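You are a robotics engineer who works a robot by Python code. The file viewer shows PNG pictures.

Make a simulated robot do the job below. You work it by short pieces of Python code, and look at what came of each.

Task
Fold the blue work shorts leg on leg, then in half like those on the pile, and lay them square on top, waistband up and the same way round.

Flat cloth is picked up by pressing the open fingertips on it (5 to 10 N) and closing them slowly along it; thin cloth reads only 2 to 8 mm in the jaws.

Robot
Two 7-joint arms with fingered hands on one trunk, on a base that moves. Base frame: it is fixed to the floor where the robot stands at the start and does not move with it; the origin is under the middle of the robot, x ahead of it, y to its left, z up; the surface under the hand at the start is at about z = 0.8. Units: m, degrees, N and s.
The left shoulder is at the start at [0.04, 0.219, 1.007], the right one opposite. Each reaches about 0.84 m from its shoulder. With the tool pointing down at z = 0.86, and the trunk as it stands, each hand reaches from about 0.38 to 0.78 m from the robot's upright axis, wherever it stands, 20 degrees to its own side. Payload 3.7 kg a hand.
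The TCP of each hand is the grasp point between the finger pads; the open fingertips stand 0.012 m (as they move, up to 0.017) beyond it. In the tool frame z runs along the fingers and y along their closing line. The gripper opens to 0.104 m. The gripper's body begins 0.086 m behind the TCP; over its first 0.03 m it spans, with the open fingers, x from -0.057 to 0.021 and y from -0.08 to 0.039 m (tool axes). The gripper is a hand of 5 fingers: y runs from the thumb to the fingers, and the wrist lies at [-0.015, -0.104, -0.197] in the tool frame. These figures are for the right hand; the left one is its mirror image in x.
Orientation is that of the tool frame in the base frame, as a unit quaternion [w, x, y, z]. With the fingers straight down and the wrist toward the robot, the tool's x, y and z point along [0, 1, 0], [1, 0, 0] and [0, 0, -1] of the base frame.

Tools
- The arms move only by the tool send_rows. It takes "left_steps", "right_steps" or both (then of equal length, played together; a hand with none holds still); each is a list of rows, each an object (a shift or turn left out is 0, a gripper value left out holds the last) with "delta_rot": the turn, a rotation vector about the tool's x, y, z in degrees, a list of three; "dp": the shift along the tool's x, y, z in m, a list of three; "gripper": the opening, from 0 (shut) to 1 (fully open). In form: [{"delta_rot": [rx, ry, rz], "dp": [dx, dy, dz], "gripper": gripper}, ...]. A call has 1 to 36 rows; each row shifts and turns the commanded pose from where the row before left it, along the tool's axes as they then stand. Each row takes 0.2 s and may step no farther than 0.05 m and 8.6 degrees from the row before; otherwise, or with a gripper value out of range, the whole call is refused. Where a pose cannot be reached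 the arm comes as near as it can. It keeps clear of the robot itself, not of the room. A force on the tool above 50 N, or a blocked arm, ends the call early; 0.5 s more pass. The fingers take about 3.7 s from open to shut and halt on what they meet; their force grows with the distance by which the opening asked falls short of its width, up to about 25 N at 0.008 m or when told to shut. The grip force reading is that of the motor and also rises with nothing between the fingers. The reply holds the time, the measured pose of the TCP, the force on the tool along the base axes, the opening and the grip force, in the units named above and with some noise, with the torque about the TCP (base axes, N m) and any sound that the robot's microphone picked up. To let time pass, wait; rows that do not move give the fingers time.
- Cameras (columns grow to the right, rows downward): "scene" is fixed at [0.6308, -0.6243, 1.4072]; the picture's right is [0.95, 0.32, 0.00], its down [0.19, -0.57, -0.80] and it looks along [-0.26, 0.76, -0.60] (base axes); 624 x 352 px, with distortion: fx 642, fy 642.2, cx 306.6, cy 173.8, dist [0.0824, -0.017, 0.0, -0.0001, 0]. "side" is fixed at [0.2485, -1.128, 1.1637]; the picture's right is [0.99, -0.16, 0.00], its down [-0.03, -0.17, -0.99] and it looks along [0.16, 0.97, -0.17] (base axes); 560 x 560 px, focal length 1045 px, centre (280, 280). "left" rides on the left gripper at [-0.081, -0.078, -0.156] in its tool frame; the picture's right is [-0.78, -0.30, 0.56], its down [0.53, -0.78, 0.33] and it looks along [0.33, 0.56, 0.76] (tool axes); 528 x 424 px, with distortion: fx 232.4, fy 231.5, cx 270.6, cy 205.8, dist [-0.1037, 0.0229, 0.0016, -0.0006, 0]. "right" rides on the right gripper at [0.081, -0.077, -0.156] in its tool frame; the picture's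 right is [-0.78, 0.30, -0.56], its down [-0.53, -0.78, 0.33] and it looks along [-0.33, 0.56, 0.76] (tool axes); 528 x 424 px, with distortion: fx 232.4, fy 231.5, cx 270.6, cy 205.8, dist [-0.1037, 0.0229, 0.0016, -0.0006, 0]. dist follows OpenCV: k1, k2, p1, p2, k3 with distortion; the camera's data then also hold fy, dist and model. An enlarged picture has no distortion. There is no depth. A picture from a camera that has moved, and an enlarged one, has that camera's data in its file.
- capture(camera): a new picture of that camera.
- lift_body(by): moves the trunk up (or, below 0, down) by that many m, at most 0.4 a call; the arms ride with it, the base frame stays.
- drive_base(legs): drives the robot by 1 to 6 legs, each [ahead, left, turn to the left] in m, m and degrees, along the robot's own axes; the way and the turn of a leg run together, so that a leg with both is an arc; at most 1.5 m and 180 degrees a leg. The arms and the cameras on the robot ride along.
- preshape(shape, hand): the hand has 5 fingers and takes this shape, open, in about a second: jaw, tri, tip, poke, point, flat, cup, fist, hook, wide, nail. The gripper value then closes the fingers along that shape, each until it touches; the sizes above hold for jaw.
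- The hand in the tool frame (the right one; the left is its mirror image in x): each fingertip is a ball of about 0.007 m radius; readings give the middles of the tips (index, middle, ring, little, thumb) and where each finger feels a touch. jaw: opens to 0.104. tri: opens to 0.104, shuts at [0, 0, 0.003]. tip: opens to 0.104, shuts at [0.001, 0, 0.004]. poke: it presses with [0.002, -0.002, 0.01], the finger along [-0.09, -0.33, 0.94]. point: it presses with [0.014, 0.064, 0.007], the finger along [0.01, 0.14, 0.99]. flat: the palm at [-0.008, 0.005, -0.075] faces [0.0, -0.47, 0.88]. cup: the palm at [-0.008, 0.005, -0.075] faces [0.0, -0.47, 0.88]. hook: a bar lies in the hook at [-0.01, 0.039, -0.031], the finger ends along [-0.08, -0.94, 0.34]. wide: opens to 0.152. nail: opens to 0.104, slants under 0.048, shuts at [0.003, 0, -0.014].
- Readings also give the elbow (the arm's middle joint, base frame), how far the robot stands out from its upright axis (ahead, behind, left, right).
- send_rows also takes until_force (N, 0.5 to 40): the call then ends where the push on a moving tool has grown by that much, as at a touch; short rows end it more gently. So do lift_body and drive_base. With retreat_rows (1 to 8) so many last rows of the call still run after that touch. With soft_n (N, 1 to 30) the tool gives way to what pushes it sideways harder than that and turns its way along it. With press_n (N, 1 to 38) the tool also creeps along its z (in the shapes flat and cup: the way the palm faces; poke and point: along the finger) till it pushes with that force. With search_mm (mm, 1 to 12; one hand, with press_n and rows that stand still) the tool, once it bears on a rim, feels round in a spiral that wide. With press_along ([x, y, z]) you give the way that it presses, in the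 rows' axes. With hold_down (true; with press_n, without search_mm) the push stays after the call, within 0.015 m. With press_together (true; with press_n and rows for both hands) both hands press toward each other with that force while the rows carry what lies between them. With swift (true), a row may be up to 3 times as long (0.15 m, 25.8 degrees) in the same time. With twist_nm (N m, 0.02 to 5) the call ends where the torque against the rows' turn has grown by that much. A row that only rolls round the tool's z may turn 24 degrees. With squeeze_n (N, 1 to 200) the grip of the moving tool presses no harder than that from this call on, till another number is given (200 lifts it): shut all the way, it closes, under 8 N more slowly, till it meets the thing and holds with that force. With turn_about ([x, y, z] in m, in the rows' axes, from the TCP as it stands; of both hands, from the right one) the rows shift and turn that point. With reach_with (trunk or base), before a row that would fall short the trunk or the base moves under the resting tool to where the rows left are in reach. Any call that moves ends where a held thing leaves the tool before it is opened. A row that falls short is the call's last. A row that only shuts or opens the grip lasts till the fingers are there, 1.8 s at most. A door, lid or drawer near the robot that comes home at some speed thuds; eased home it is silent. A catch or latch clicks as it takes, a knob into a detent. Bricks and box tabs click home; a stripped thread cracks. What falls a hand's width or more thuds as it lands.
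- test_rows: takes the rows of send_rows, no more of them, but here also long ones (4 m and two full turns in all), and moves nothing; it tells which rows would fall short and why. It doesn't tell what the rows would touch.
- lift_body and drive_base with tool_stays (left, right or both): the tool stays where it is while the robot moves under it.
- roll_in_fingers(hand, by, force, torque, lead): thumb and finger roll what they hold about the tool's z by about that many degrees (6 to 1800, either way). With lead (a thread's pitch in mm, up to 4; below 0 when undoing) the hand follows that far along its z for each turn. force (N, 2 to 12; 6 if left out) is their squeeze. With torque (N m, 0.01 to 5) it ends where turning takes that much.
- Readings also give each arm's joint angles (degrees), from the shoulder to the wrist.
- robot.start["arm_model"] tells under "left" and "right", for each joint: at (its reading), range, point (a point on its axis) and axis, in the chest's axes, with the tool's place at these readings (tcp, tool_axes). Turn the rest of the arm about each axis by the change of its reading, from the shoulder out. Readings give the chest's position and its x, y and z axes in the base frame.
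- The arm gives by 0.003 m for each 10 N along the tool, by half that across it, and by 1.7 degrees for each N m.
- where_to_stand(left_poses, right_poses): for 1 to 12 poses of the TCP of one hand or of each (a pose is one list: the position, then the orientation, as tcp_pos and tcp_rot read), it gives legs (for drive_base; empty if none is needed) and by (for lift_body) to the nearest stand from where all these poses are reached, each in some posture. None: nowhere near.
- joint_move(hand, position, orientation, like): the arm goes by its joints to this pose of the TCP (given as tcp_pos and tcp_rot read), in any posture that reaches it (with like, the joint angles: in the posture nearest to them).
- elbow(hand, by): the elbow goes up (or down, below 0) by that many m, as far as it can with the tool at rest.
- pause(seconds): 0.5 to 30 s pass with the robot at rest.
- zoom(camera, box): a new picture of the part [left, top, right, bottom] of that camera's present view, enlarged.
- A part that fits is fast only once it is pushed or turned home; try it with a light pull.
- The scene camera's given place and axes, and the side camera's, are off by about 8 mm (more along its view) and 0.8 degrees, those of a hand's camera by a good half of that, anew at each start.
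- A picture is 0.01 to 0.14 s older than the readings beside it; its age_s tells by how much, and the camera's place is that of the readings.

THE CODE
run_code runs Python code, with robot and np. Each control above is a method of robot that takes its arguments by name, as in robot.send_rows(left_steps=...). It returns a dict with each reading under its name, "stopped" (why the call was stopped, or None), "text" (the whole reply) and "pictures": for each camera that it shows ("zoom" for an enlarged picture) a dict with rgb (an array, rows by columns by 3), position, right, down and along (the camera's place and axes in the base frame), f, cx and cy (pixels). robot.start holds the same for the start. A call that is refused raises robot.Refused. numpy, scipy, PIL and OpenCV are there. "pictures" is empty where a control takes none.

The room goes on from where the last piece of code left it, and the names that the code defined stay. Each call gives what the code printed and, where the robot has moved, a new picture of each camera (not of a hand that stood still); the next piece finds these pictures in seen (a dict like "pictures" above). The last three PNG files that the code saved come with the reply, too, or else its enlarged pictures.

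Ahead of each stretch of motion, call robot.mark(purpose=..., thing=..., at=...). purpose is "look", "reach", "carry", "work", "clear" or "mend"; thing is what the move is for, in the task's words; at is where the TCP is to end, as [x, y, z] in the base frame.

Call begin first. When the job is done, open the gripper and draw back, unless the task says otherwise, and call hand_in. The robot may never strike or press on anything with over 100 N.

Request:
begin()

```text
The code runs in /workdir/runs/start0.
clock: 0.0
left_tcp_pos: [0.5375, 0.1321, 1.0286]
left_tcp_rot: [0.001, 0.708, 0.706, 0.001]
left_wrist_force: [0.0, 0.0, 0.0]
left_ft_torque: [0.0, 0.0, 0.0]
left_grip_width: 0.1035
left_gripper_force: 0.1
left_shape: jaw
left_fingertips: [[-0.0062, 0.0584, 0.0028], [0.0104, 0.0593, 0.0044], [0.0279, 0.0605, -0.0005], [0.0432, 0.0572, -0.0191], [-0.0001, -0.0591, 0.0013]]
left_joint angles: [106.5, 33.0, -71.5, 91.9, 72.9, -96.8, 54.8]
left_elbow: [0.3029, 0.376, 1.0919]
right_tcp_pos: [0.4456, -0.352, 1.0379]
right_tcp_rot: [-0.004, 0.71, 0.705, -0.001]
right_wrist_force: [0.0, 0.0, 0.0]
right_ft_torque: [0.0, 0.0, 0.0]
right_grip_width: 0.1037
right_gripper_force: 0.0
right_shape: jaw
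right_fingertips: [[0.0064, 0.0581, 0.0023], [-0.0105, 0.0591, 0.0037], [-0.0281, 0.0594, -0.0008], [-0.0429, 0.0572, -0.0194], [-0.0004, -0.0593, 0.0016]]
right_joint angles: [107.4, 69.2, -65.2, 104.4, -95.0, 98.2, -146.2]
right_elbow: [0.1612, -0.509, 1.054]
trunk travel left (down, up): [-0.244, 0.227]
robot x, y, heading: [-0.0011, 0.0023, 0.2]
stands out: [0.61, 0.42, 0.45, 0.58]
chest position: [0.0014, -0.0008, 1.007]
chest axes: [[1.0, 0.0, -0.0014], [0.0, 1.0, 0.001], [0.0014, -0.001, 1.0]]
at 0 s; pictures: scene, right, left, side
```

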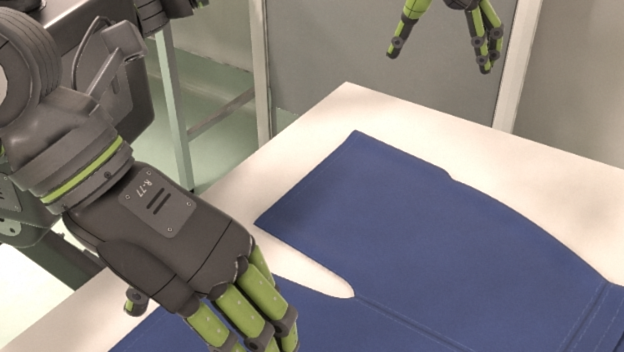

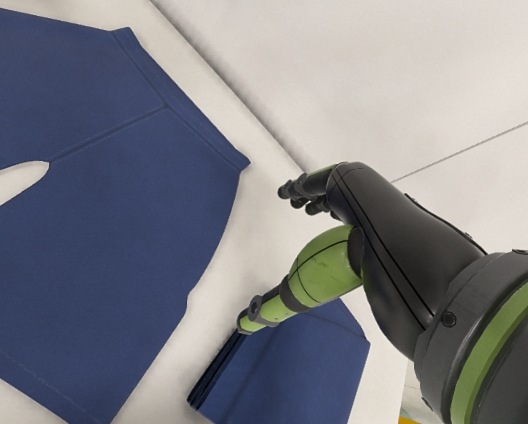

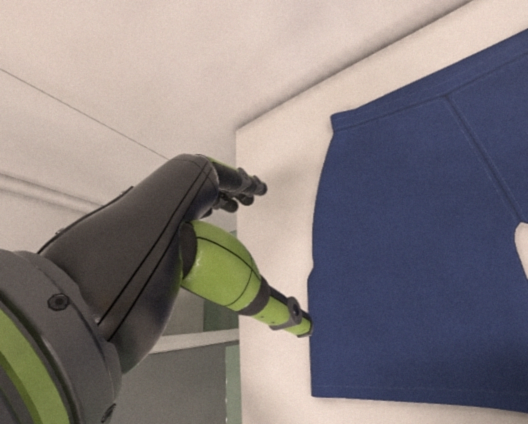

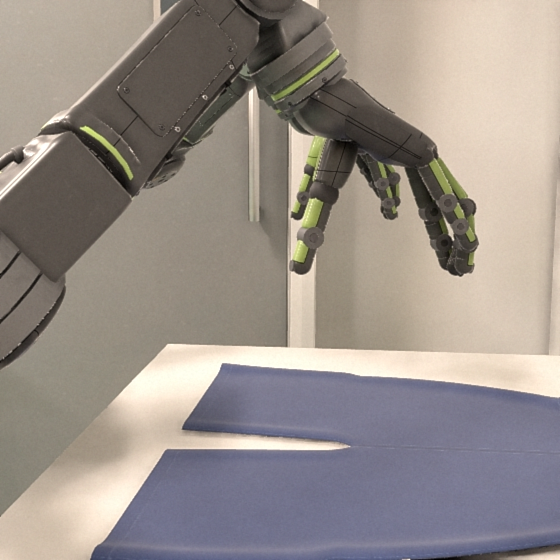

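```python
import numpy as np, cv2
from PIL import Image
st=robot.start
print(st.keys())
for k,p in st['pictures'].items():
    print(k,{a:(b if a!='rgb' else b.shape) for a,b in p.items()})
    Image.fromarray(p['rgb']).resize((p['rgb'].shape[1]*2,p['rgb'].shape[0]*2),Image.LANCZOS).save(f'{k}0.png')
print(st['arm_model'])
```

```text
dict_keys(['stopped', 'text', 'clock', 'left_tcp_pos', 'left_tcp_rot', 'left_wrist_force', 'left_ft_torque', 'left_grip_width', 'left_gripper_force', 'left_shape', 'left_fingertips', 'left_joint angles', 'left_elbow', 'right_tcp_pos', 'right_tcp_rot', 'right_wrist_force', 'right_ft_torque', 'right_grip_width', 'right_gripper_force', 'right_shape', 'right_fingertips', 'right_joint angles', 'right_elbow', 'trunk travel left (down, up)', 'robot x, y, heading', 'stands out', 'chest position', 'chest axes', 'pictures', 'arm_model'])
scene {'position': array([ 0.6308, -0.6243,  1.4072]), 'right': array([0.9469, 0.3217, 0.    ]), 'down': array([ 0.1941, -0.5715, -0.7973]), 'along': array([-0.2565,  0.755 , -0.6036]), 'f': 642.0, 'cx': 306.6, 'cy': 173.8, 'fy': 642.2, 'dist': array([ 0.0824, -0.017 ,  0.    , -0.0001,  0.    ]), 'model': 'radial', 'age_s': 0.04, 'rgb': (352, 624, 3)}
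right {'position': array([ 0.3697, -0.2717,  1.1927]), 'right': array([ 0.2947, -0.7806,  0.5512]), 'down': array([-0.7829, -0.528 , -0.3291]), 'along': array([ 0.5479, -0.3345, -0.7667]), 'f': 232.4, 'cx': 270.6, 'cy': 205.8, 'fy': 231.5, 'dist': array([-0.1037,  0.0229,  0.0016, -0.0006,  0.    ]), 'model': 'radial', 'age_s': 0.044, 'rgb': (424, 528, 3)}
left {'position': array([0.458 , 0.0526, 1.1834]), 'right': array([-0.297 , -0.7746, -0.5585]), 'down': array([-0.7735,  0.5381, -0.3349]), 'along': array([ 0.5599,  0.3325, -0.759 ]), 'f': 232.4, 'cx': 270.6, 'cy': 205.8, 'fy': 231.5, 'dist': array([-0.1037,  0.0229,  0.0016, -0.0006,  0.    ]), 'model': 'radial', 'age_s': 0.022, 'rgb': (424, 528, 3)}
side {'position': array([ 0.2485, -1.128 ,  1.1637]), 'right': array([ 0.9869, -0.1612,  0.    ]), 'down': array([-0.0271, -0.1661, -0.9857]), 'along': array([ 0.1589,  0.9728, -0.1683]), 'f': 1045.0, 'cx': 280.0, 'cy': 280.0, 'age_s': 0.028, 'rgb': (560, 560, 3)}
{'left': {'at': [106.48, 33.04, -71.54, 91.86, 72.9, -96.85, 54.83], 'range': [[-66.0, 170.0], [-23.0, 147.0], [-147.0, 147.0], [2.0, 144.0], [-164.0, 164.0], [-115.0, 115.0], [-172.0, 172.0]], 'point': [[0.0386, 0.1516, 0.0005], [0.0386, 0.2201, 0.0004], [0.1151, 0.272, 0.0231], [0.3016, 0.3773, 0.0851], [0.3534, 0.3116, 0.1317], [0.4289, 0.1499, 0.2201], [0.4623, 0.1497, 0.1764]], 'axis': [[0.0, -1.0, 0.001], [-0.285, 0.0009, 0.9585], [-0.8035, -0.5455, -0.2384], [0.4359, -0.2663, -0.8597], [-0.3791, 0.812, -0.4437], [-0.652, -0.5747, -0.4946], [-0.6068, 0.0042, 0.7949]], 'slides': [False, False, False, False, False, False, False], 'tcp': [0.5345, 0.134, 0.0235], 'tool_axes': [[0.0038, 1.0, -0.0024], [1.0, -0.0038, 0.0062], [0.0062, -0.0024, -1.0]]}, 'right': {'at': [107.37, 69.16, -65.2, 104.37, -95.05, 98.19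, -146.23], 'range': [[-66.0, 170.0], [-23.0, 147.0], [-147.0, 147.0], [2.0, 144.0], [-164.0, 164.0], [-115.0, 115.0], [-172.0, 172.0]], 'point': [[0.0386, -0.1496, 0.0008], [0.0386, -0.2181, 0.0009], [0.0709, -0.3071, 0.0111], [0.1599, -0.5081, 0.0481], [0.224, -0.4735, 0.1103], [0.3391, -0.3649, 0.2312], [0.372, -0.3651, 0.1871]], 'axis': [[0.0, -1.0, 0.001], [0.2999, -0.0009, -0.954], [0.3394, -0.9345, 0.1076], [-0.6462, -0.1485, 0.7485], [0.5779, 0.5454, 0.6071], [-0.4396, 0.8348, -0.3315], [0.5983, -0.0031, -0.8013]], 'slides': [False, False, False, False, False, False, False], 'tcp': [0.4428, -0.3503, 0.0335], 'tool_axes': [[0.0069, 1.0, 0.0013], [1.0, -0.0069, -0.0044], [-0.0044, 0.0014, -1.0]]}}
at 0 s; pictures: right0.png, left0.png, side0.png
```

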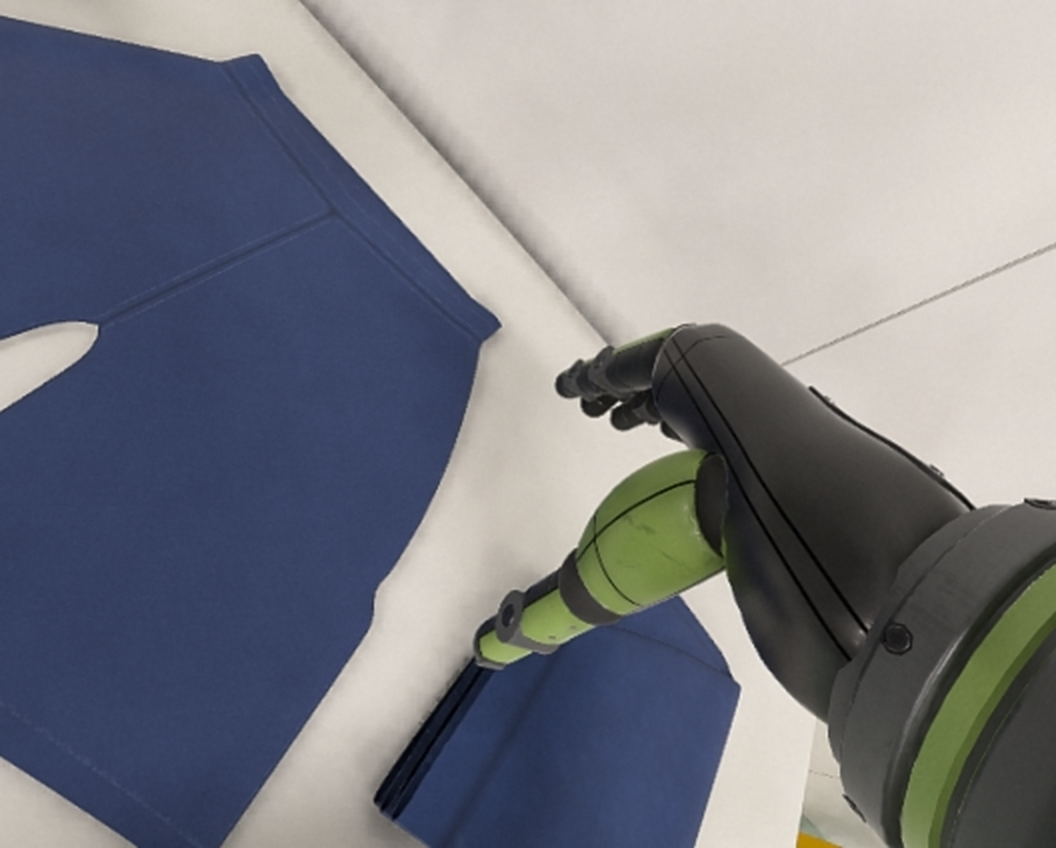

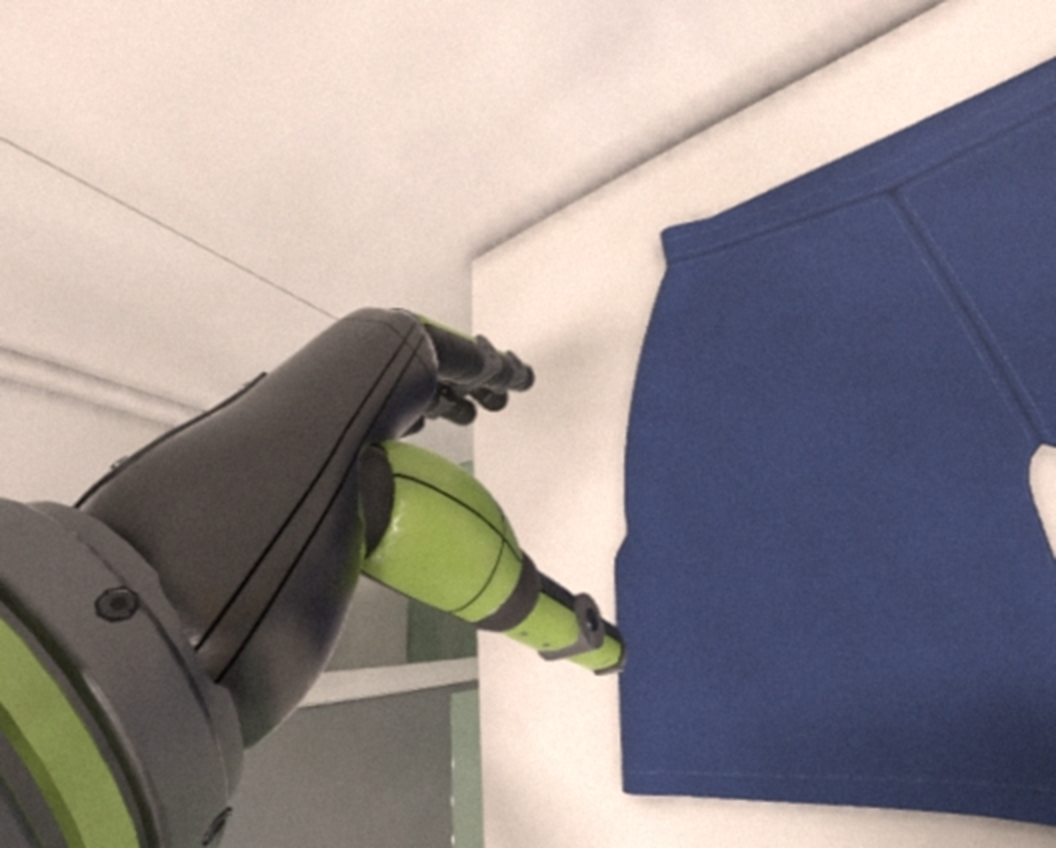

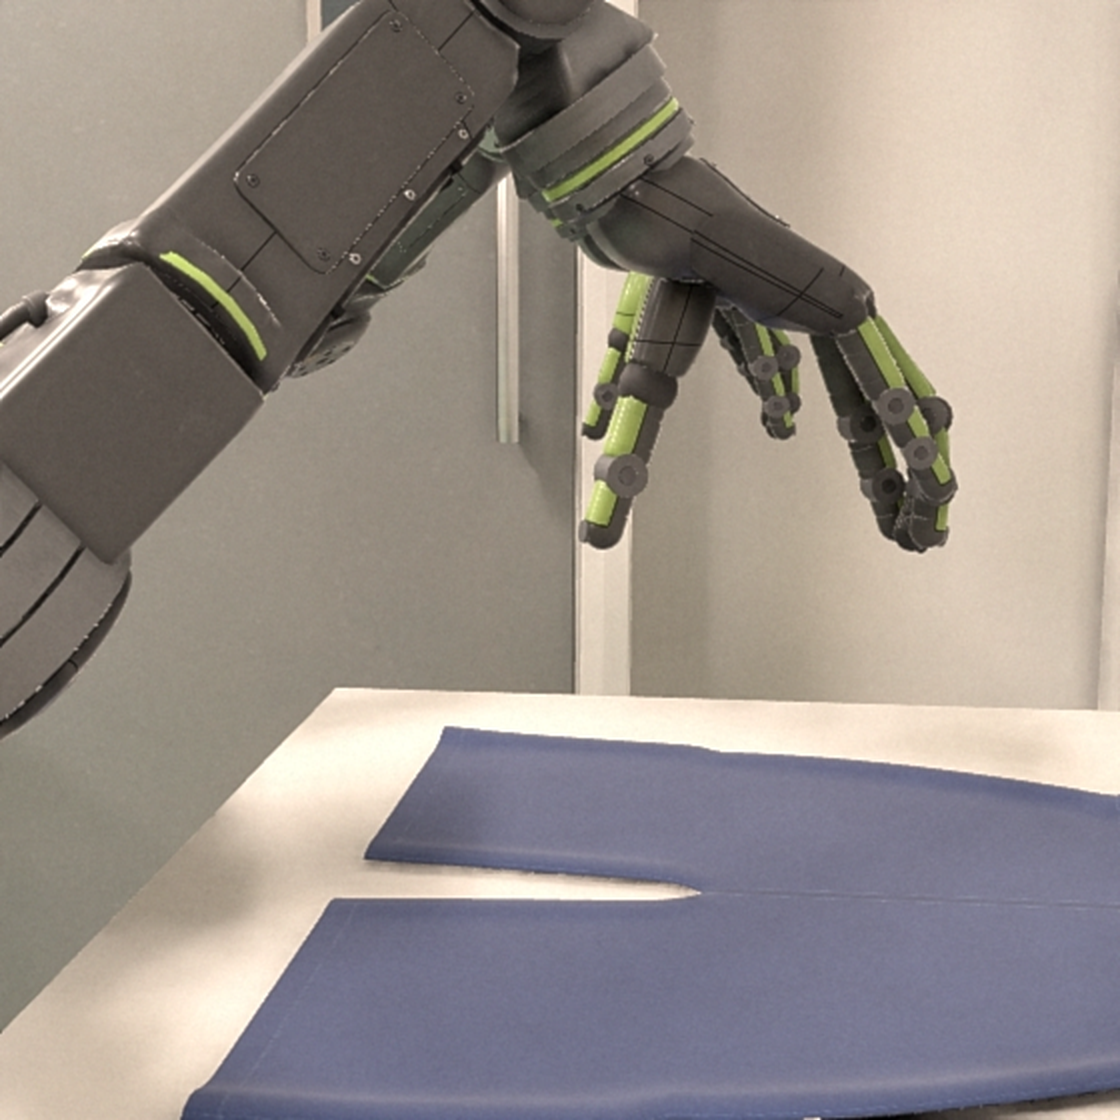

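```python
def proj(p,P):
    P=np.asarray(P,float); d=P-p['position']
    x=d@p['right']; y=d@p['down']; z=d@p['along']
    z=np.where(z>1e-6,z,np.nan)
    a=x/z; b=y/z
    if 'dist' in p and p['dist'] is not None:
        k1,k2,p1,p2,k3=p['dist']; r2=a*a+b*b
        f=1+k1*r2+k2*r2**2+k3*r2**3
        a2=a*f+2*p1*a*b+p2*(r2+2*a*a); b2=b*f+p1*(r2+2*b*b)+2*p2*a*b
        a=np.where(r2<3.5,a2,np.nan); b=b2
    return np.stack([p['cx']+p['f']*a,p['cy']+p.get('fy',p['f'])*b],-1)
def ray(p,u,v):
    a=(u-p['cx'])/p['f']; b=(v-p['cy'])/p.get('fy',p['f'])
    if 'dist' in p and p['dist'] is not None:
        K=np.array([[p['f'],0,p['cx']],[0,p.get('fy',p['f']),p['cy']],[0,0,1]])
        q=cv2.undistortPointsIter(np.array([[[u,v]]],float),K,np.array(p['dist'],float),None,None,(cv2.TERM_CRITERIA_COUNT|cv2.TERM_CRITERIA_EPS,100,1e-9))[0,0]
        a,b=q
    d=p['right']*a+p['down']*b+p['along']; return d/np.linalg.norm(d)
def hit(p,u,v,z=0.8):
    d=ray(p,u,v); t=(z-p['position'][2])/d[2]; return p['position']+t*d
def tri(obs):
    A=np.zeros((3,3));b=np.zeros(3)
    for p,u,v in obs:
        d=ray(p,u,v); M=np.eye(3)-np.outer(d,d); A+=M; b+=M@p['position']
    X=np.linalg.solve(A,b)
    return X,[float(np.linalg.norm(np.cross(X-p['position'],ray(p,u,v)))) for p,u,v in obs]
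def ortho(p,z=0.8,xr=(0.2,1.0),yr=(-0.75,0.45),s=1000,grid=True):
    # up = +x, left = +y
    xs=np.arange(xr[1],xr[0],-1/s); ys=np.arange(yr[1],yr[0],-1/s)
    X,Y=np.meshgrid(xs,ys,indexing='ij')
    uv=proj(p,np.stack([X,Y,np.full_like(X,z)],-1))
    uv=np.nan_to_num(uv,nan=-10).astype(np.float32)
    im=cv2.remap(p['rgb'],uv[...,0],uv[...,1],cv2.INTER_CUBIC)
    if grid:
        im=im.copy()
        for x in np.arange(np.ceil(xr[0]*10)/10,xr[1]+1e-9,0.1):
            r=int(round((xr[1]-x)*s)); cv2.line(im,(0,r),(im.shape[1],r),(255,80,80),1); cv2.putText(im,f'{x:.1f}',(2,r-2),0,0.45,(255,0,0),1)
        for y in np.arange(np.ceil(yr[0]*10)/10,yr[1]+1e-9,0.1):
            c=int(round((yr[1]-y)*s)); cv2.line(im,(c,0),(c,im.shape[0]),(255,80,80),1); cv2.putText(im,f'{y:.1f}',(c+2,12),0,0.45,(255,0,0),1)
    return im
P0=st['pictures']
for k in ['scene','left','right']:
    Image.fromarray(ortho(P0[k])).save(f'o_{k}.png')
```

```text
at 0 s; pictures: o_scene.png, o_left.png, o_right.png
```

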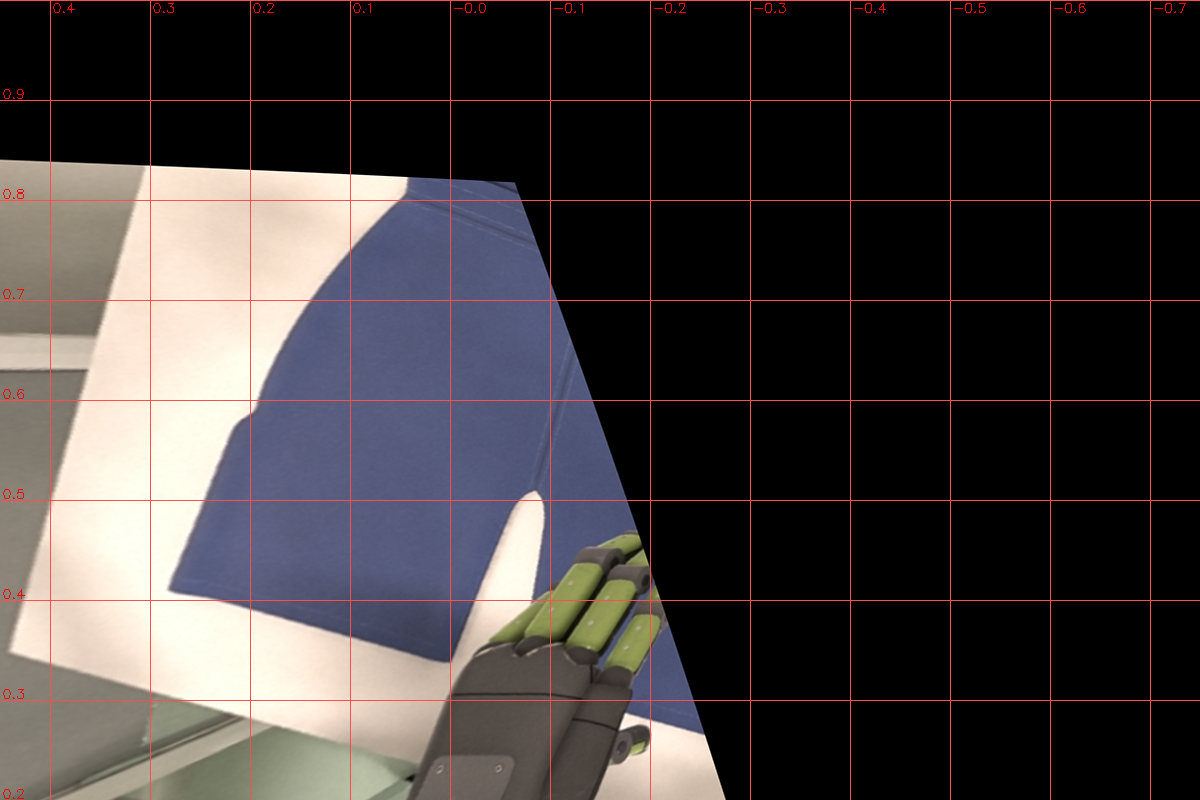

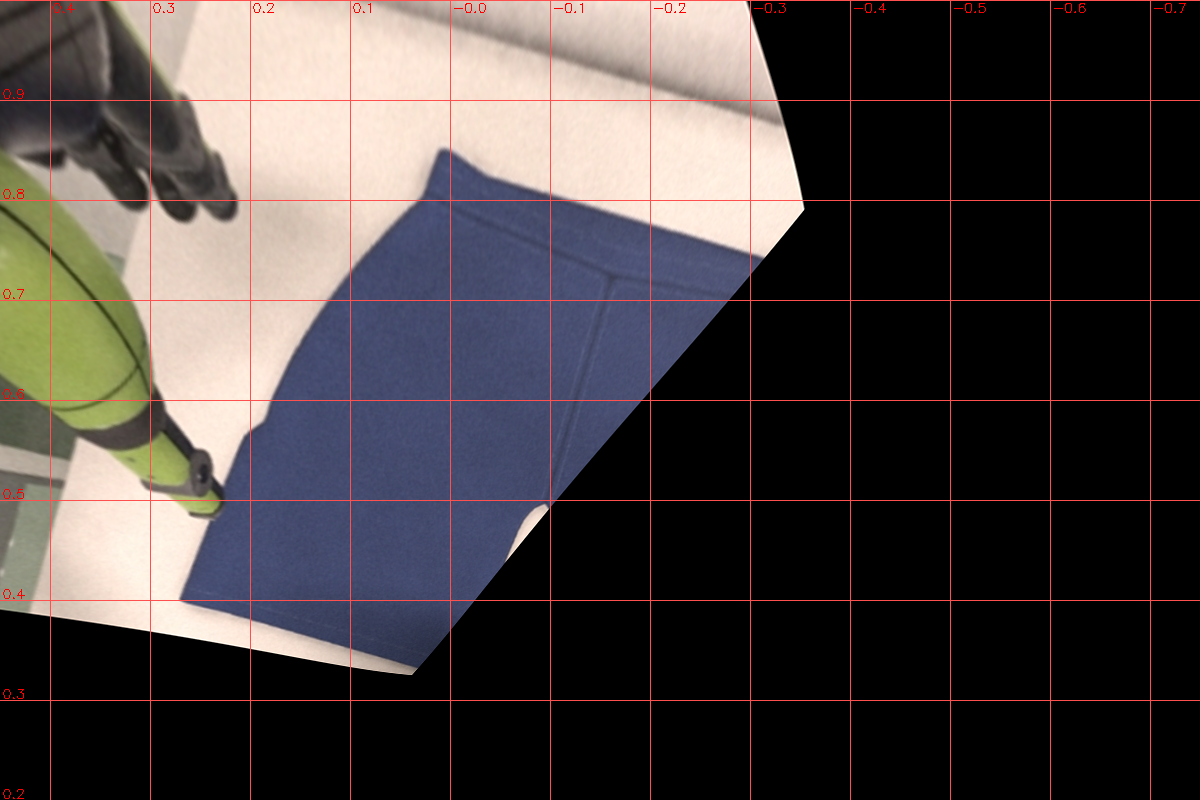

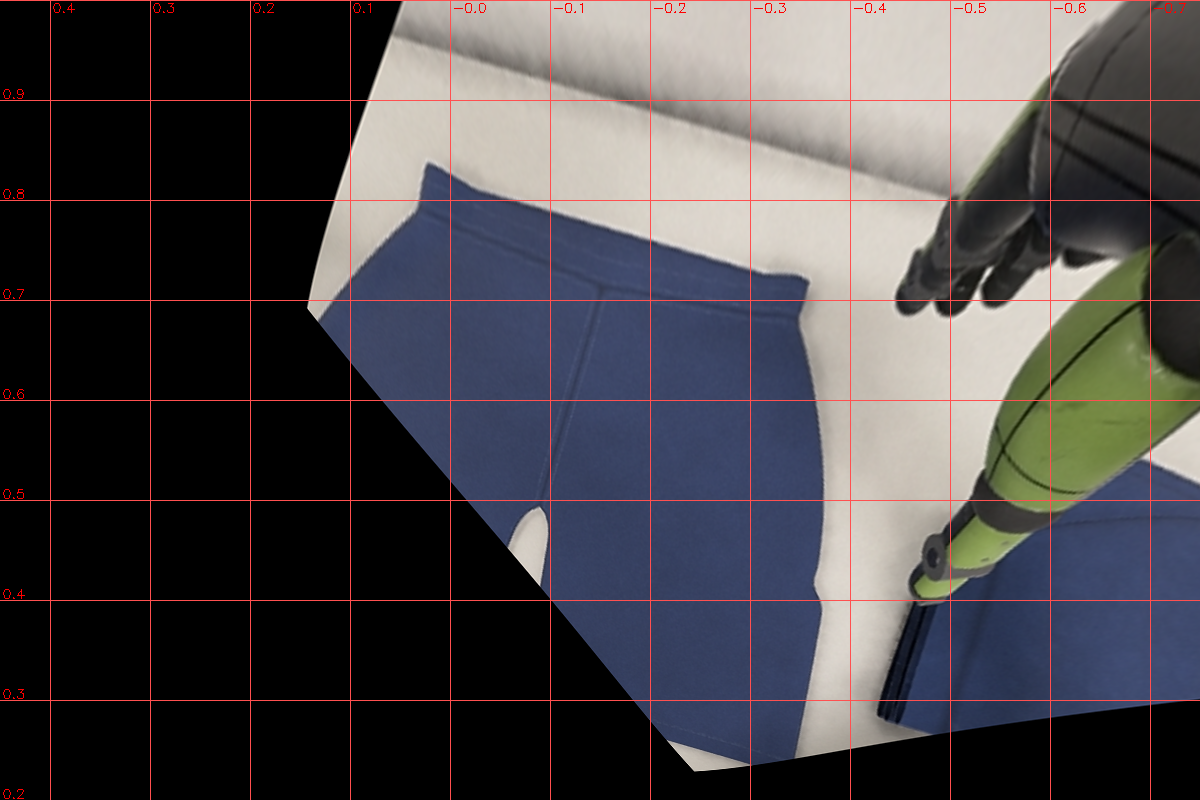

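```python
z1=robot.zoom(camera='right',box=[170,260,410,424])['pictures']['zoom']
print({a:(b if a!='rgb' else b.shape) for a,b in z1.items()})
def enh(im,g=0.6):
    return (255*(np.clip(im/255.,0,1)**g)).astype(np.uint8)
Image.fromarray(enh(z1['rgb'])).save('z1.png')
z2=robot.zoom(camera='side',box=[280,420,560,560])['pictures']['zoom']
Image.fromarray(enh(z2['rgb'],0.8)).save('z2.png')
Image.fromarray(enh(ortho(P0['right'],z=0.83,xr=(0.15,0.7),yr=(-0.85,-0.3),s=1600))).save('z3.png')
```

```text
{'position': array([ 0.3697, -0.2717,  1.1927]), 'right': array([ 0.2947, -0.7806,  0.5512]), 'down': array([-0.7829, -0.528 , -0.3291]), 'along': array([ 0.5479, -0.3345, -0.7667]), 'f': 461.0, 'cx': 219.2, 'cy': -70.0, 'age_s': 0.044, 'rgb': (425, 528, 3)}
at 0 s; pictures: z1.png, z2.png, z3.png
```

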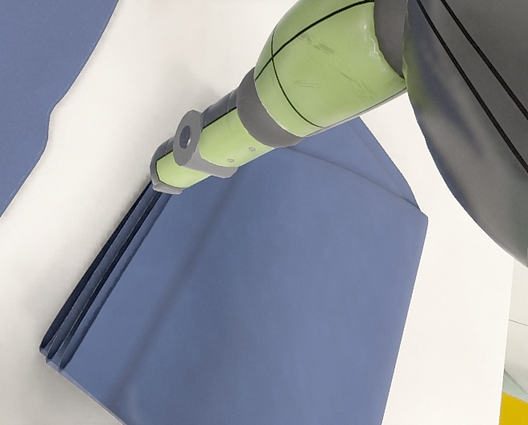

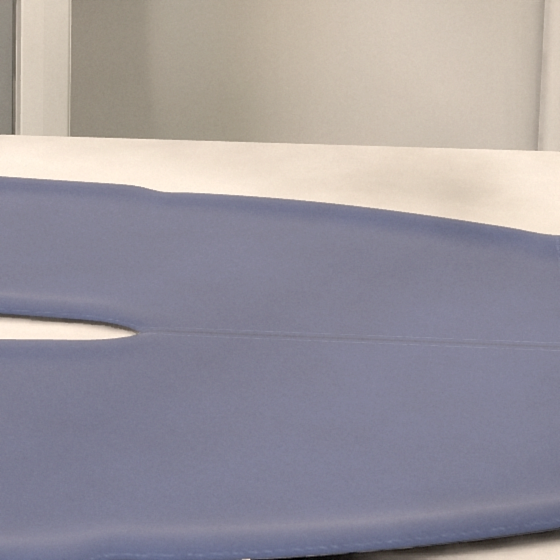

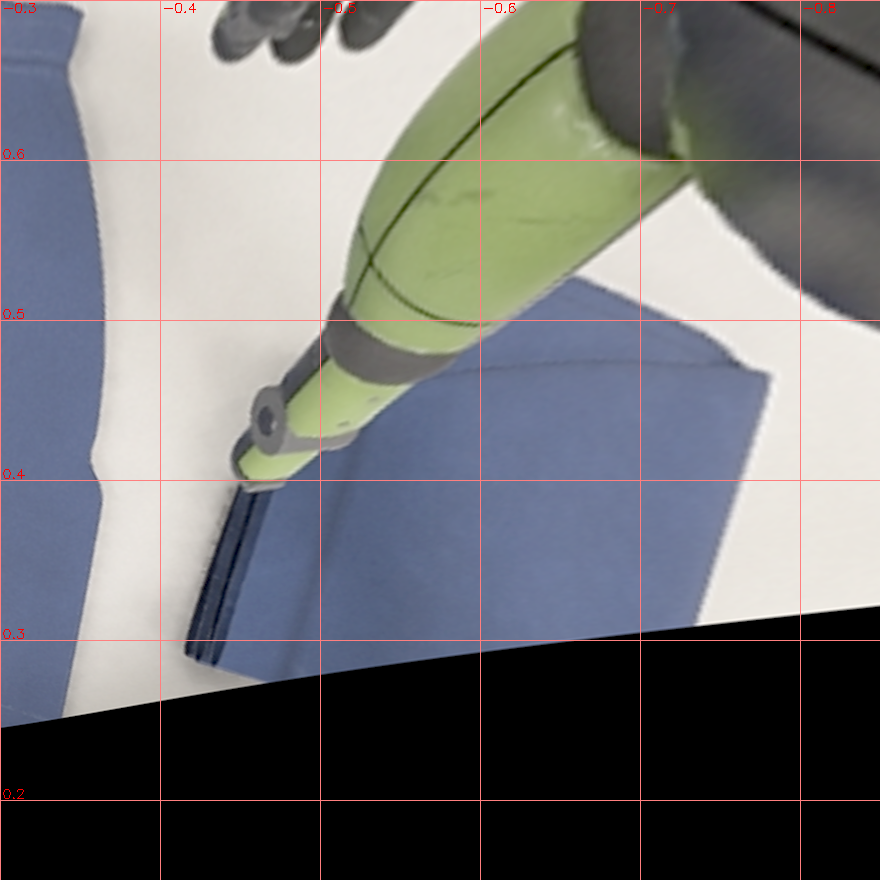

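```python
Image.fromarray(P0['scene']['rgb']).resize((1248,704),Image.LANCZOS).save('a.png')
z2=robot.zoom(camera='side',box=[60,420,200,560])['pictures']['zoom']
Image.fromarray(enh(z2['rgb'],0.8)).save('z2.png')
z3=robot.zoom(camera='right',box=[175,330,265,420])['pictures']['zoom']
Image.fromarray(enh(z3['rgb'],0.5)).save('z3.png')
```

```text
at 0 s; pictures: a.png, z2.png, z3.png
```

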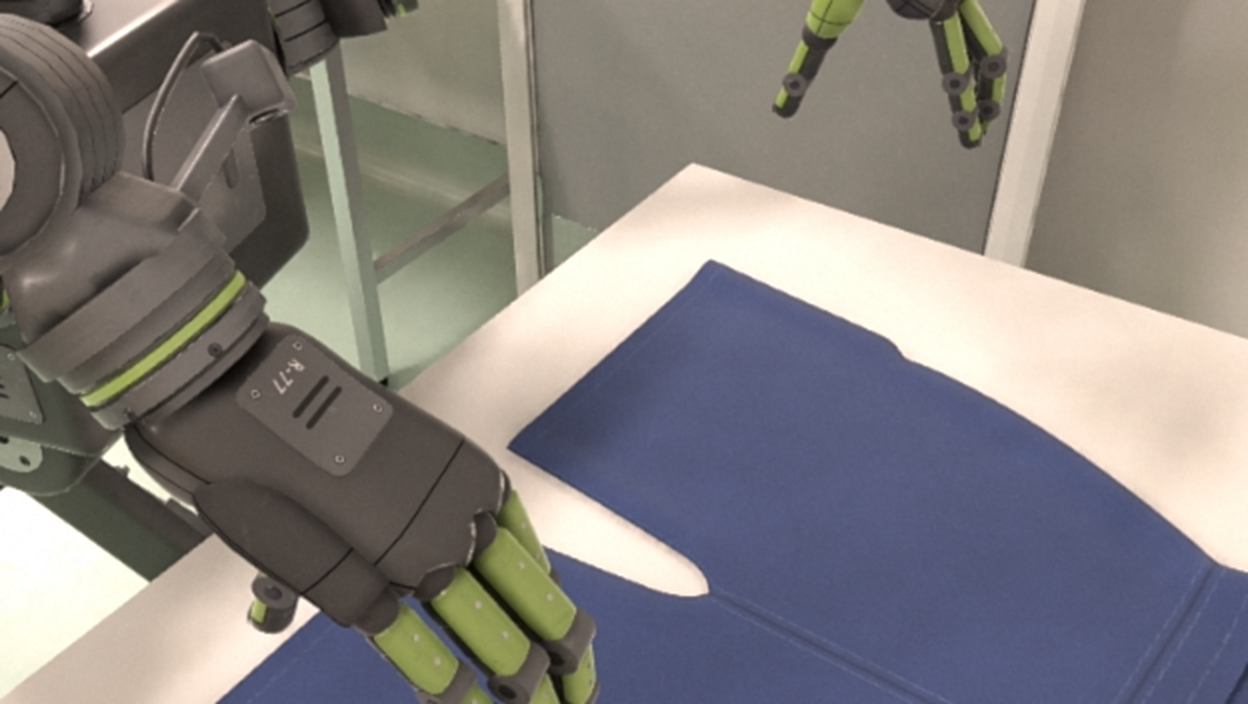

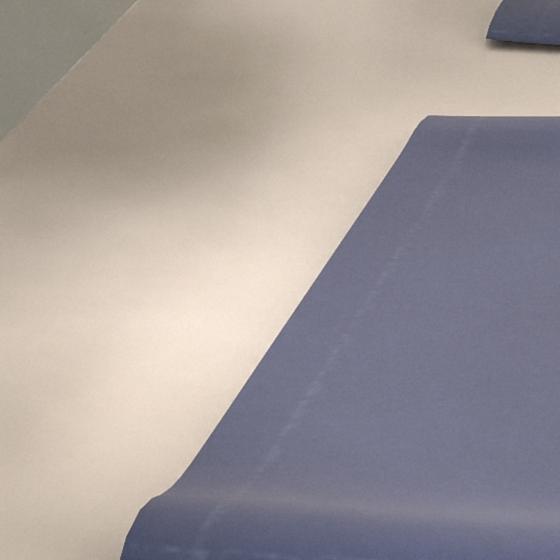

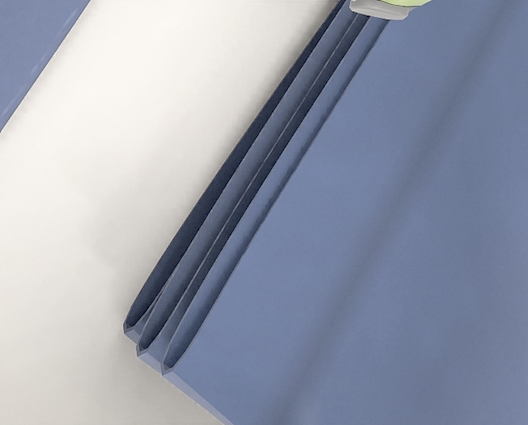

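```python
th=np.radians(-15.5)
U=np.array([np.cos(th),np.sin(th),0]); V=np.array([-np.sin(th),np.cos(th),0]); Z=np.array([0,0,1.])
def uvz(P): P=np.asarray(P); return np.array([P@U,P@V,P[2]])
def W(u,v,z): return u*U+v*V+z*Z
S,L,R,D=P0['scene'],P0['left'],P0['right'],P0['side']
np.set_printoptions(precision=4,suppress=True,linewidth=150)
pts={'Lhem':[(S,355.5,130.5),(L,312.5,396.5),(D,222,363.5)],
'crotch':[(S,354,297),(L,522,221.5),(R,49.5,162),(D,350,446)],
'crotchLR':[(L,522,221.5),(R,49.5,162)],
'notch':[(S,452,178),(L,313,268),(D,360,376)],
'Lin':[(S,254.5,223),(D,183,429)],
'Lw':[(L,331,115),(R,129,27)],
'tab':[(S,346.5,81.5),(D,167,344)],
'wc':[(L,446,96),(R,166,106)]}
for k,o in pts.items():
    X,e=tri(o); print(k,uvz(X),np.round(e,4),[uvz(hit(p,u,v,0.805))[:2] for p,u,v in o])
def orthoT(p,z=0.805,ur=(0.15,0.95),vr=(-0.75,0.55),s=900,grid=True):
    us=np.arange(ur[1],ur[0],-1/s); vs=np.arange(vr[1],vr[0],-1/s)
    A,B=np.meshgrid(us,vs,indexing='ij')
    Pw=A[...,None]*U+B[...,None]*V+z*Z
    uv=np.nan_to_num(proj(p,Pw),nan=-10).astype(np.float32)
    im=cv2.remap(p['rgb'],uv[...,0],uv[...,1],cv2.INTER_CUBIC)
    im=enh(im,0.7).copy()
    if grid:
        ov=im.copy()
        for x in np.arange(np.ceil(ur[0]*20)/20,ur[1]+1e-9,0.05):
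            r=int(round((ur[1]-x)*s)); cv2.line(ov,(0,r),(im.shape[1],r),(255,60,60),1)
        for y in np.arange(np.ceil(vr[0]*20)/20,vr[1]+1e-9,0.05):
            c=int(round((vr[1]-y)*s)); cv2.line(ov,(c,0),(c,im.shape[0]),(255,60,60),1)
        im=cv2.addWeighted(im,0.65,ov,0.35,0)
        for x in np.arange(np.ceil(ur[0]*20)/20,ur[1]+1e-9,0.05):
            r=int(round((ur[1]-x)*s)); cv2.putText(im,f'{x:.2f}',(2,r-2),0,0.4,(255,0,0),1)
        for y in np.arange(np.ceil(vr[0]*20)/20,vr[1]+1e-9,0.05):
            c=int(round((vr[1]-y)*s)); cv2.putText(im,f'{y:.2f}',(c+2,12),0,0.35,(255,0,0),1)
    return im
for k in ['scene','left','right']:
    Image.fromarray(orthoT(P0[k])).save(f'o_{k}.png')
```

```text
Lhem [0.316  0.3688 0.8045] [0.0112 0.0053 0.0076] [array([0.3269, 0.3724]), array([0.3139, 0.3635]), array([0.3078, 0.3739])]
crotch [0.5047 0.046  0.8024] [0.0125 0.005  0.0045 0.0053] [array([0.5173, 0.0489]), array([0.5025, 0.042 ]), array([0.4998, 0.043 ]), array([0.4997, 0.04  ])]
crotchLR [0.5009 0.0425 0.8062] [0.0014 0.0014] [array([0.5025, 0.042 ]), array([0.4998, 0.043 ])]
notch [0.5075 0.3394 0.8014] [0.01   0.005  0.0072] [array([0.5172, 0.3412]), array([0.5047, 0.3329]), array([0.5006, 0.3275])]
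Lin [0.313  0.1028 0.7926] [0.007 0.007] [array([0.3308, 0.0881]), array([0.3127, 0.0781])]
Lw [0.792  0.231  0.8174] [0.0056 0.0056] [array([0.8127, 0.234 ]), array([0.796 , 0.2394])]
tab [0.1968 0.5489 0.7843] [0.0071 0.0071] [array([0.2252, 0.5092]), array([0.2064, 0.4821])]
wc [0.7247 0.0414 0.8087] [0.0046 0.0046] [array([0.7337, 0.0393]), array([0.7217, 0.0416])]
at 0 s; pictures: o_scene.png, o_left.png, o_right.png
```

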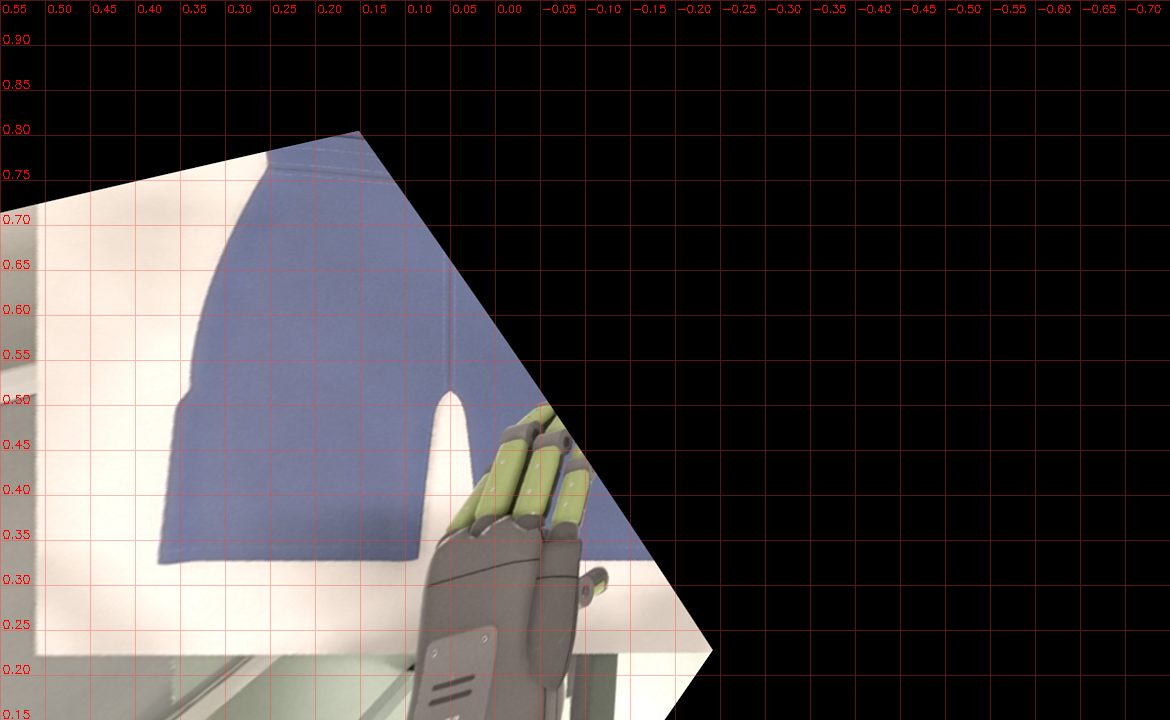

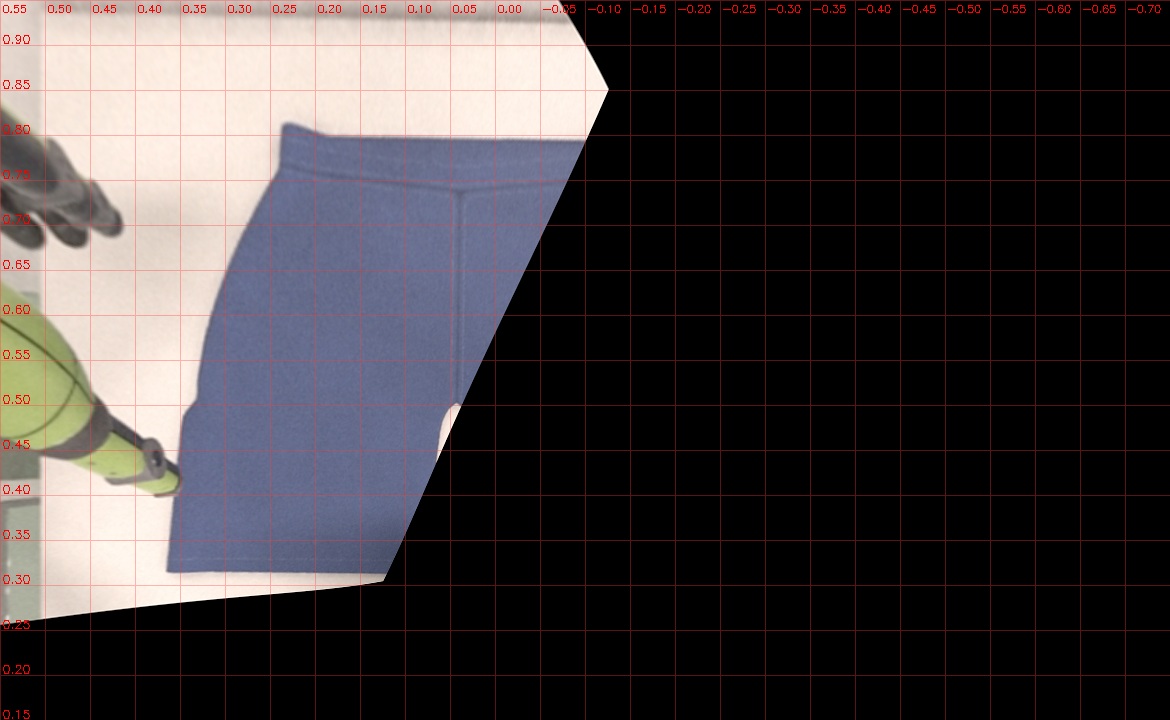

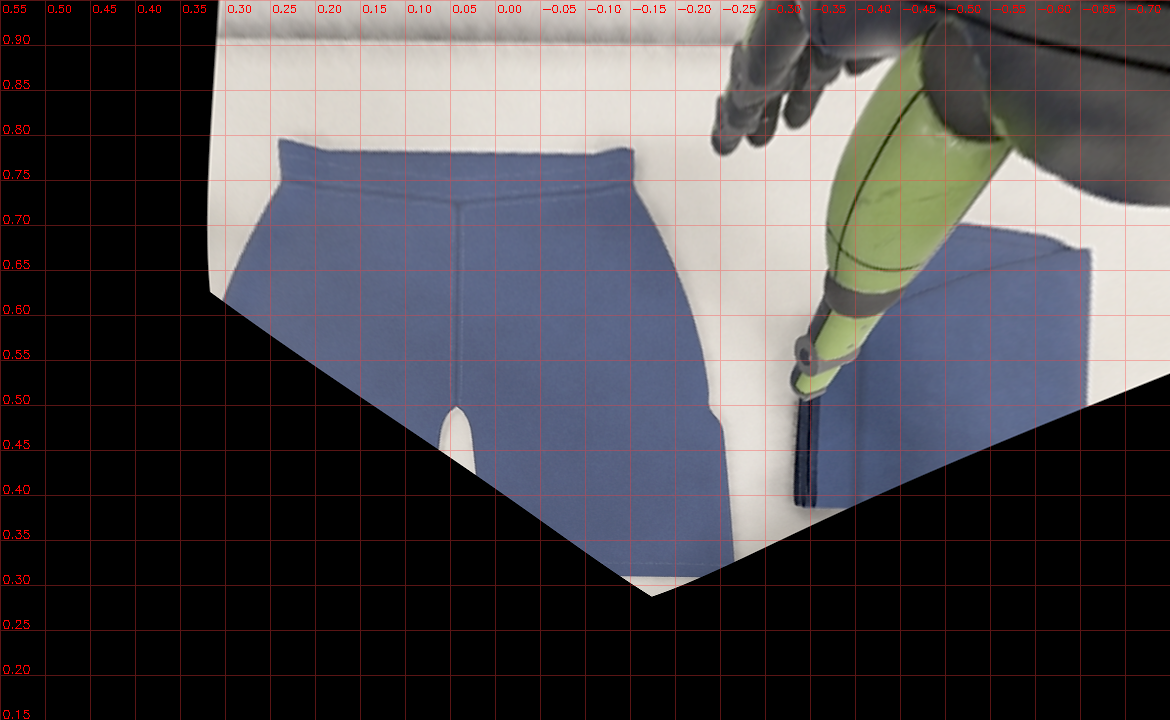

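```python
z1=robot.zoom(camera='scene',box=[0,150,200,352])['pictures']['zoom']
Image.fromarray(enh(z1['rgb'],0.8)).resize((z1['rgb'].shape[1]*3//2,z1['rgb'].shape[0]*3//2)).save('z1.png')
z2=robot.zoom(camera='scene',box=[0,0,312,200])['pictures']['zoom']
Image.fromarray(enh(z2['rgb'],0.8)).resize((z2['rgb'].shape[1]*3//2,z2['rgb'].shape[0]*3//2)).save('z2.png')
z3=robot.zoom(camera='right',box=[380,340,470,424])['pictures']['zoom']
Image.fromarray(enh(z3['rgb'],0.9)).save('z3.png')
for nm,uv in {'leg1':(192,190),'wallpost':(265,145)}.items(): print(nm,uvz(hit(S,*uv,0.0)))
print(uvz(hit(R,403,400,0.8)),uvz(hit(R,407,362,0.8)))
```

```text
leg1 [-0.551   0.7994  0.    ]
wallpost [-0.5082  1.1651  0.    ]
[ 0.6251 -0.8466  0.8   ] [ 0.7184 -0.8373  0.8   ]
at 0 s; pictures: z1.png, z2.png, z3.png
```

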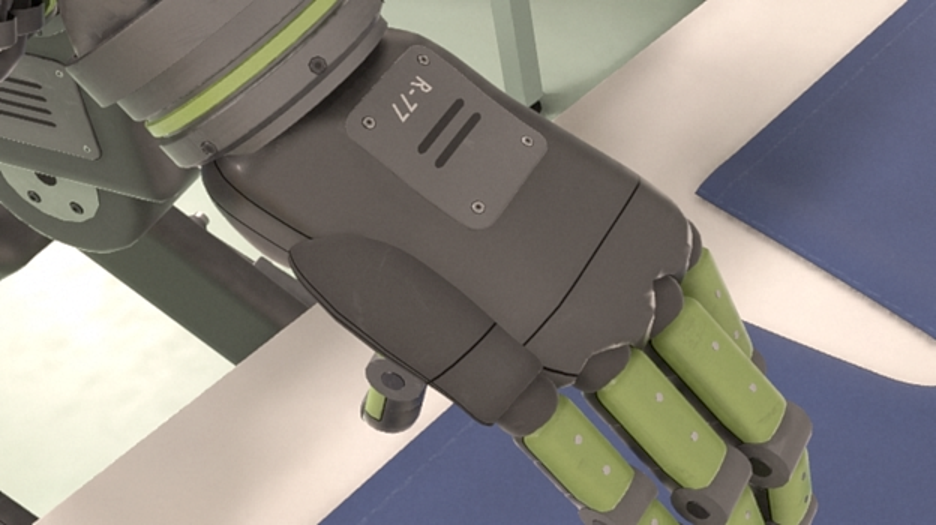

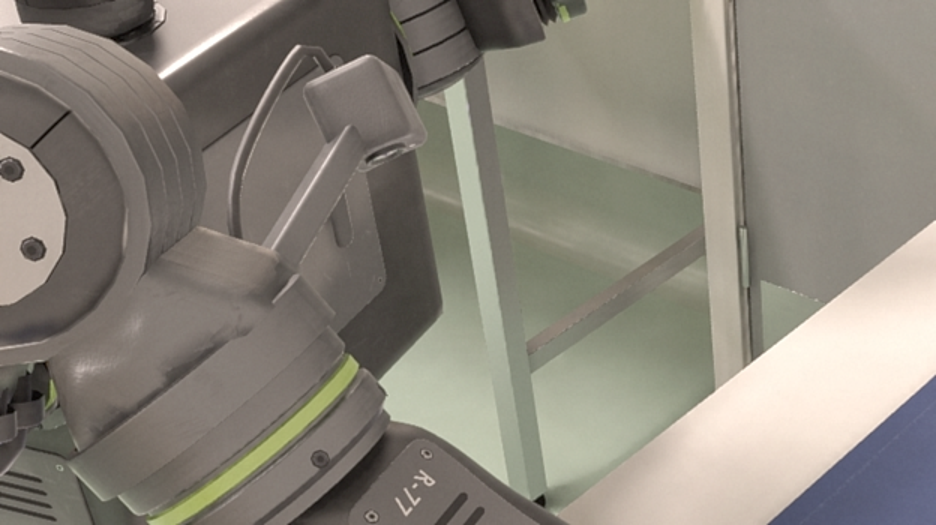

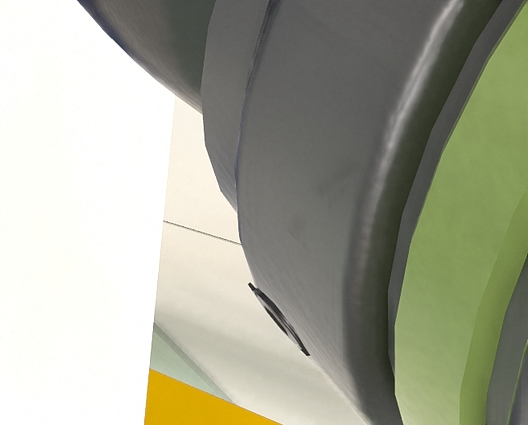

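```python
from scipy.spatial.transform import Rotation as Rot, Slerp
from scipy.optimize import least_squares
AM=st['arm_model']
def q2R(q): return Rot.from_quat([q[1],q[2],q[3],q[0]]).as_matrix()
def R2q(R):
    q=Rot.from_matrix(R).as_quat(); return [float(q[3]),float(q[0]),float(q[1]),float(q[2])]
def rv(ax,deg): return Rot.from_rotvec(np.asarray(ax,float)*np.radians(deg)).as_matrix()
def rod(a,t):
    K=np.array([[0,-a[2],a[1]],[a[2],0,-a[0]],[-a[1],a[0],0]]); return np.eye(3)+np.sin(t)*K+(1-np.cos(t))*K@K
def fk(h,q):
    m=AM[h]; Rm=np.eye(3); t=np.zeros(3); P=[]
    for i in range(7):
        p=np.array(m['point'][i]); a=np.array(m['axis'][i]); a=a/np.linalg.norm(a)
        P.append(Rm@p+t)
        Ri=rod(a,np.radians(q[i]-m['at'][i])); t=t+Rm@(p-Ri@p); Rm=Rm@Ri
    return Rm@np.array(m['tcp'])+t, Rm@np.array(m['tool_axes']).T, np.array(P)
for h in ['left','right']:
    p,Rr,P=fk(h,AM[h]['at']); print(h,p,Rr.round(3),q2R(st[h+'_tcp_rot']).round(3))
def toolR(yaw,tu=0,tv=0):
    # yaw: direction of tool y in table frame (0=+U, 90=+V); then tilt about V (tv) and about U (tu)
    y=np.cos(np.radians(yaw))*U+np.sin(np.radians(yaw))*V; z=-Z; x=np.cross(y,z)
    return rv(U,tu)@rv(V,tv)@np.stack([x,y,z],1)
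print('wrist dir tv=-25', uvz(toolR(90,0,-25)@np.array([0,0,-1])),' tu=-30',uvz(toolR(90,-30,0)@np.array([0,0,-1])))
for nm,uv,z in [('basebit',(5,345),0.25),('basebit',(5,345),0.1),('link',(55,288),0.3),('chestlow',(153,118),0.8)]: print(nm,hit(S,*uv,z))
def pose(p,Rm): return [float(a) for a in p]+R2q(Rm)
import time
t=time.time()
print(robot.where_to_stand(left_poses=[pose(W(0.35,-0.25,0.815),toolR(-90)),pose(W(0.35,0.34,0.83),toolR(-90,-30))],right_poses=[pose(W(0.745,-0.135,0.815),toolR(90,0,-25)),pose(W(0.745,0.22,0.83),toolR(90,-20,-25))]),time.time()-t)
print(robot.where_to_stand(left_poses=[pose(W(0.35,-0.25,0.815),toolR(-90))],right_poses=[pose(W(0.745,-0.135,0.815),toolR(90,0,-25))]))
print(robot.where_to_stand(left_poses=[pose(W(0.35,0.34,0.83),toolR(-90,-30))],right_poses=[pose(W(0.745,0.22,0.83),toolR(90,-20,-25))]))
```

```text
left [0.5345 0.134  0.0235] [[ 0.004  1.     0.006]
 [ 1.    -0.004 -0.002]
 [-0.002  0.006 -1.   ]] [[ 0.003  1.     0.003]
 [ 1.    -0.003 -0.   ]
 [ 0.     0.003 -1.   ]]
right [ 0.4428 -0.3503  0.0335] [[ 0.007  1.    -0.004]
 [ 1.    -0.007  0.001]
 [ 0.001 -0.004 -1.   ]] [[ 0.007  1.    -0.007]
 [ 1.    -0.007  0.004]
 [ 0.004 -0.007 -1.   ]]
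wrist dir tv=-25 [-0.4226  0.      0.9063]  tu=-30 [0.    0.5   0.866]
basebit [-0.2834  0.0287  0.25  ]
basebit [-0.4019  0.1134  0.1   ]
link [-0.2454  0.1659  0.3   ]
chestlow [0.0645 0.2022 0.8   ]
{'stopped': None, 'text': 'legs: None\nby: None', 'legs': None, 'by': None, 'pictures': {}} 0.21729159355163574
{'stopped': None, 'text': 'legs: [[0.075, -0.075, 0.0]]\nby: 0.0', 'legs': [[0.075, -0.075, 0.0]], 'by': 0.0, 'pictures': {}}
{'stopped': None, 'text': 'legs: [[0.225, 0.075, 0.0]]\nby: 0.1', 'legs': [[0.225, 0.075, 0.0]], 'by': 0.1, 'pictures': {}}
at 0 s; pictures: scene, side
```

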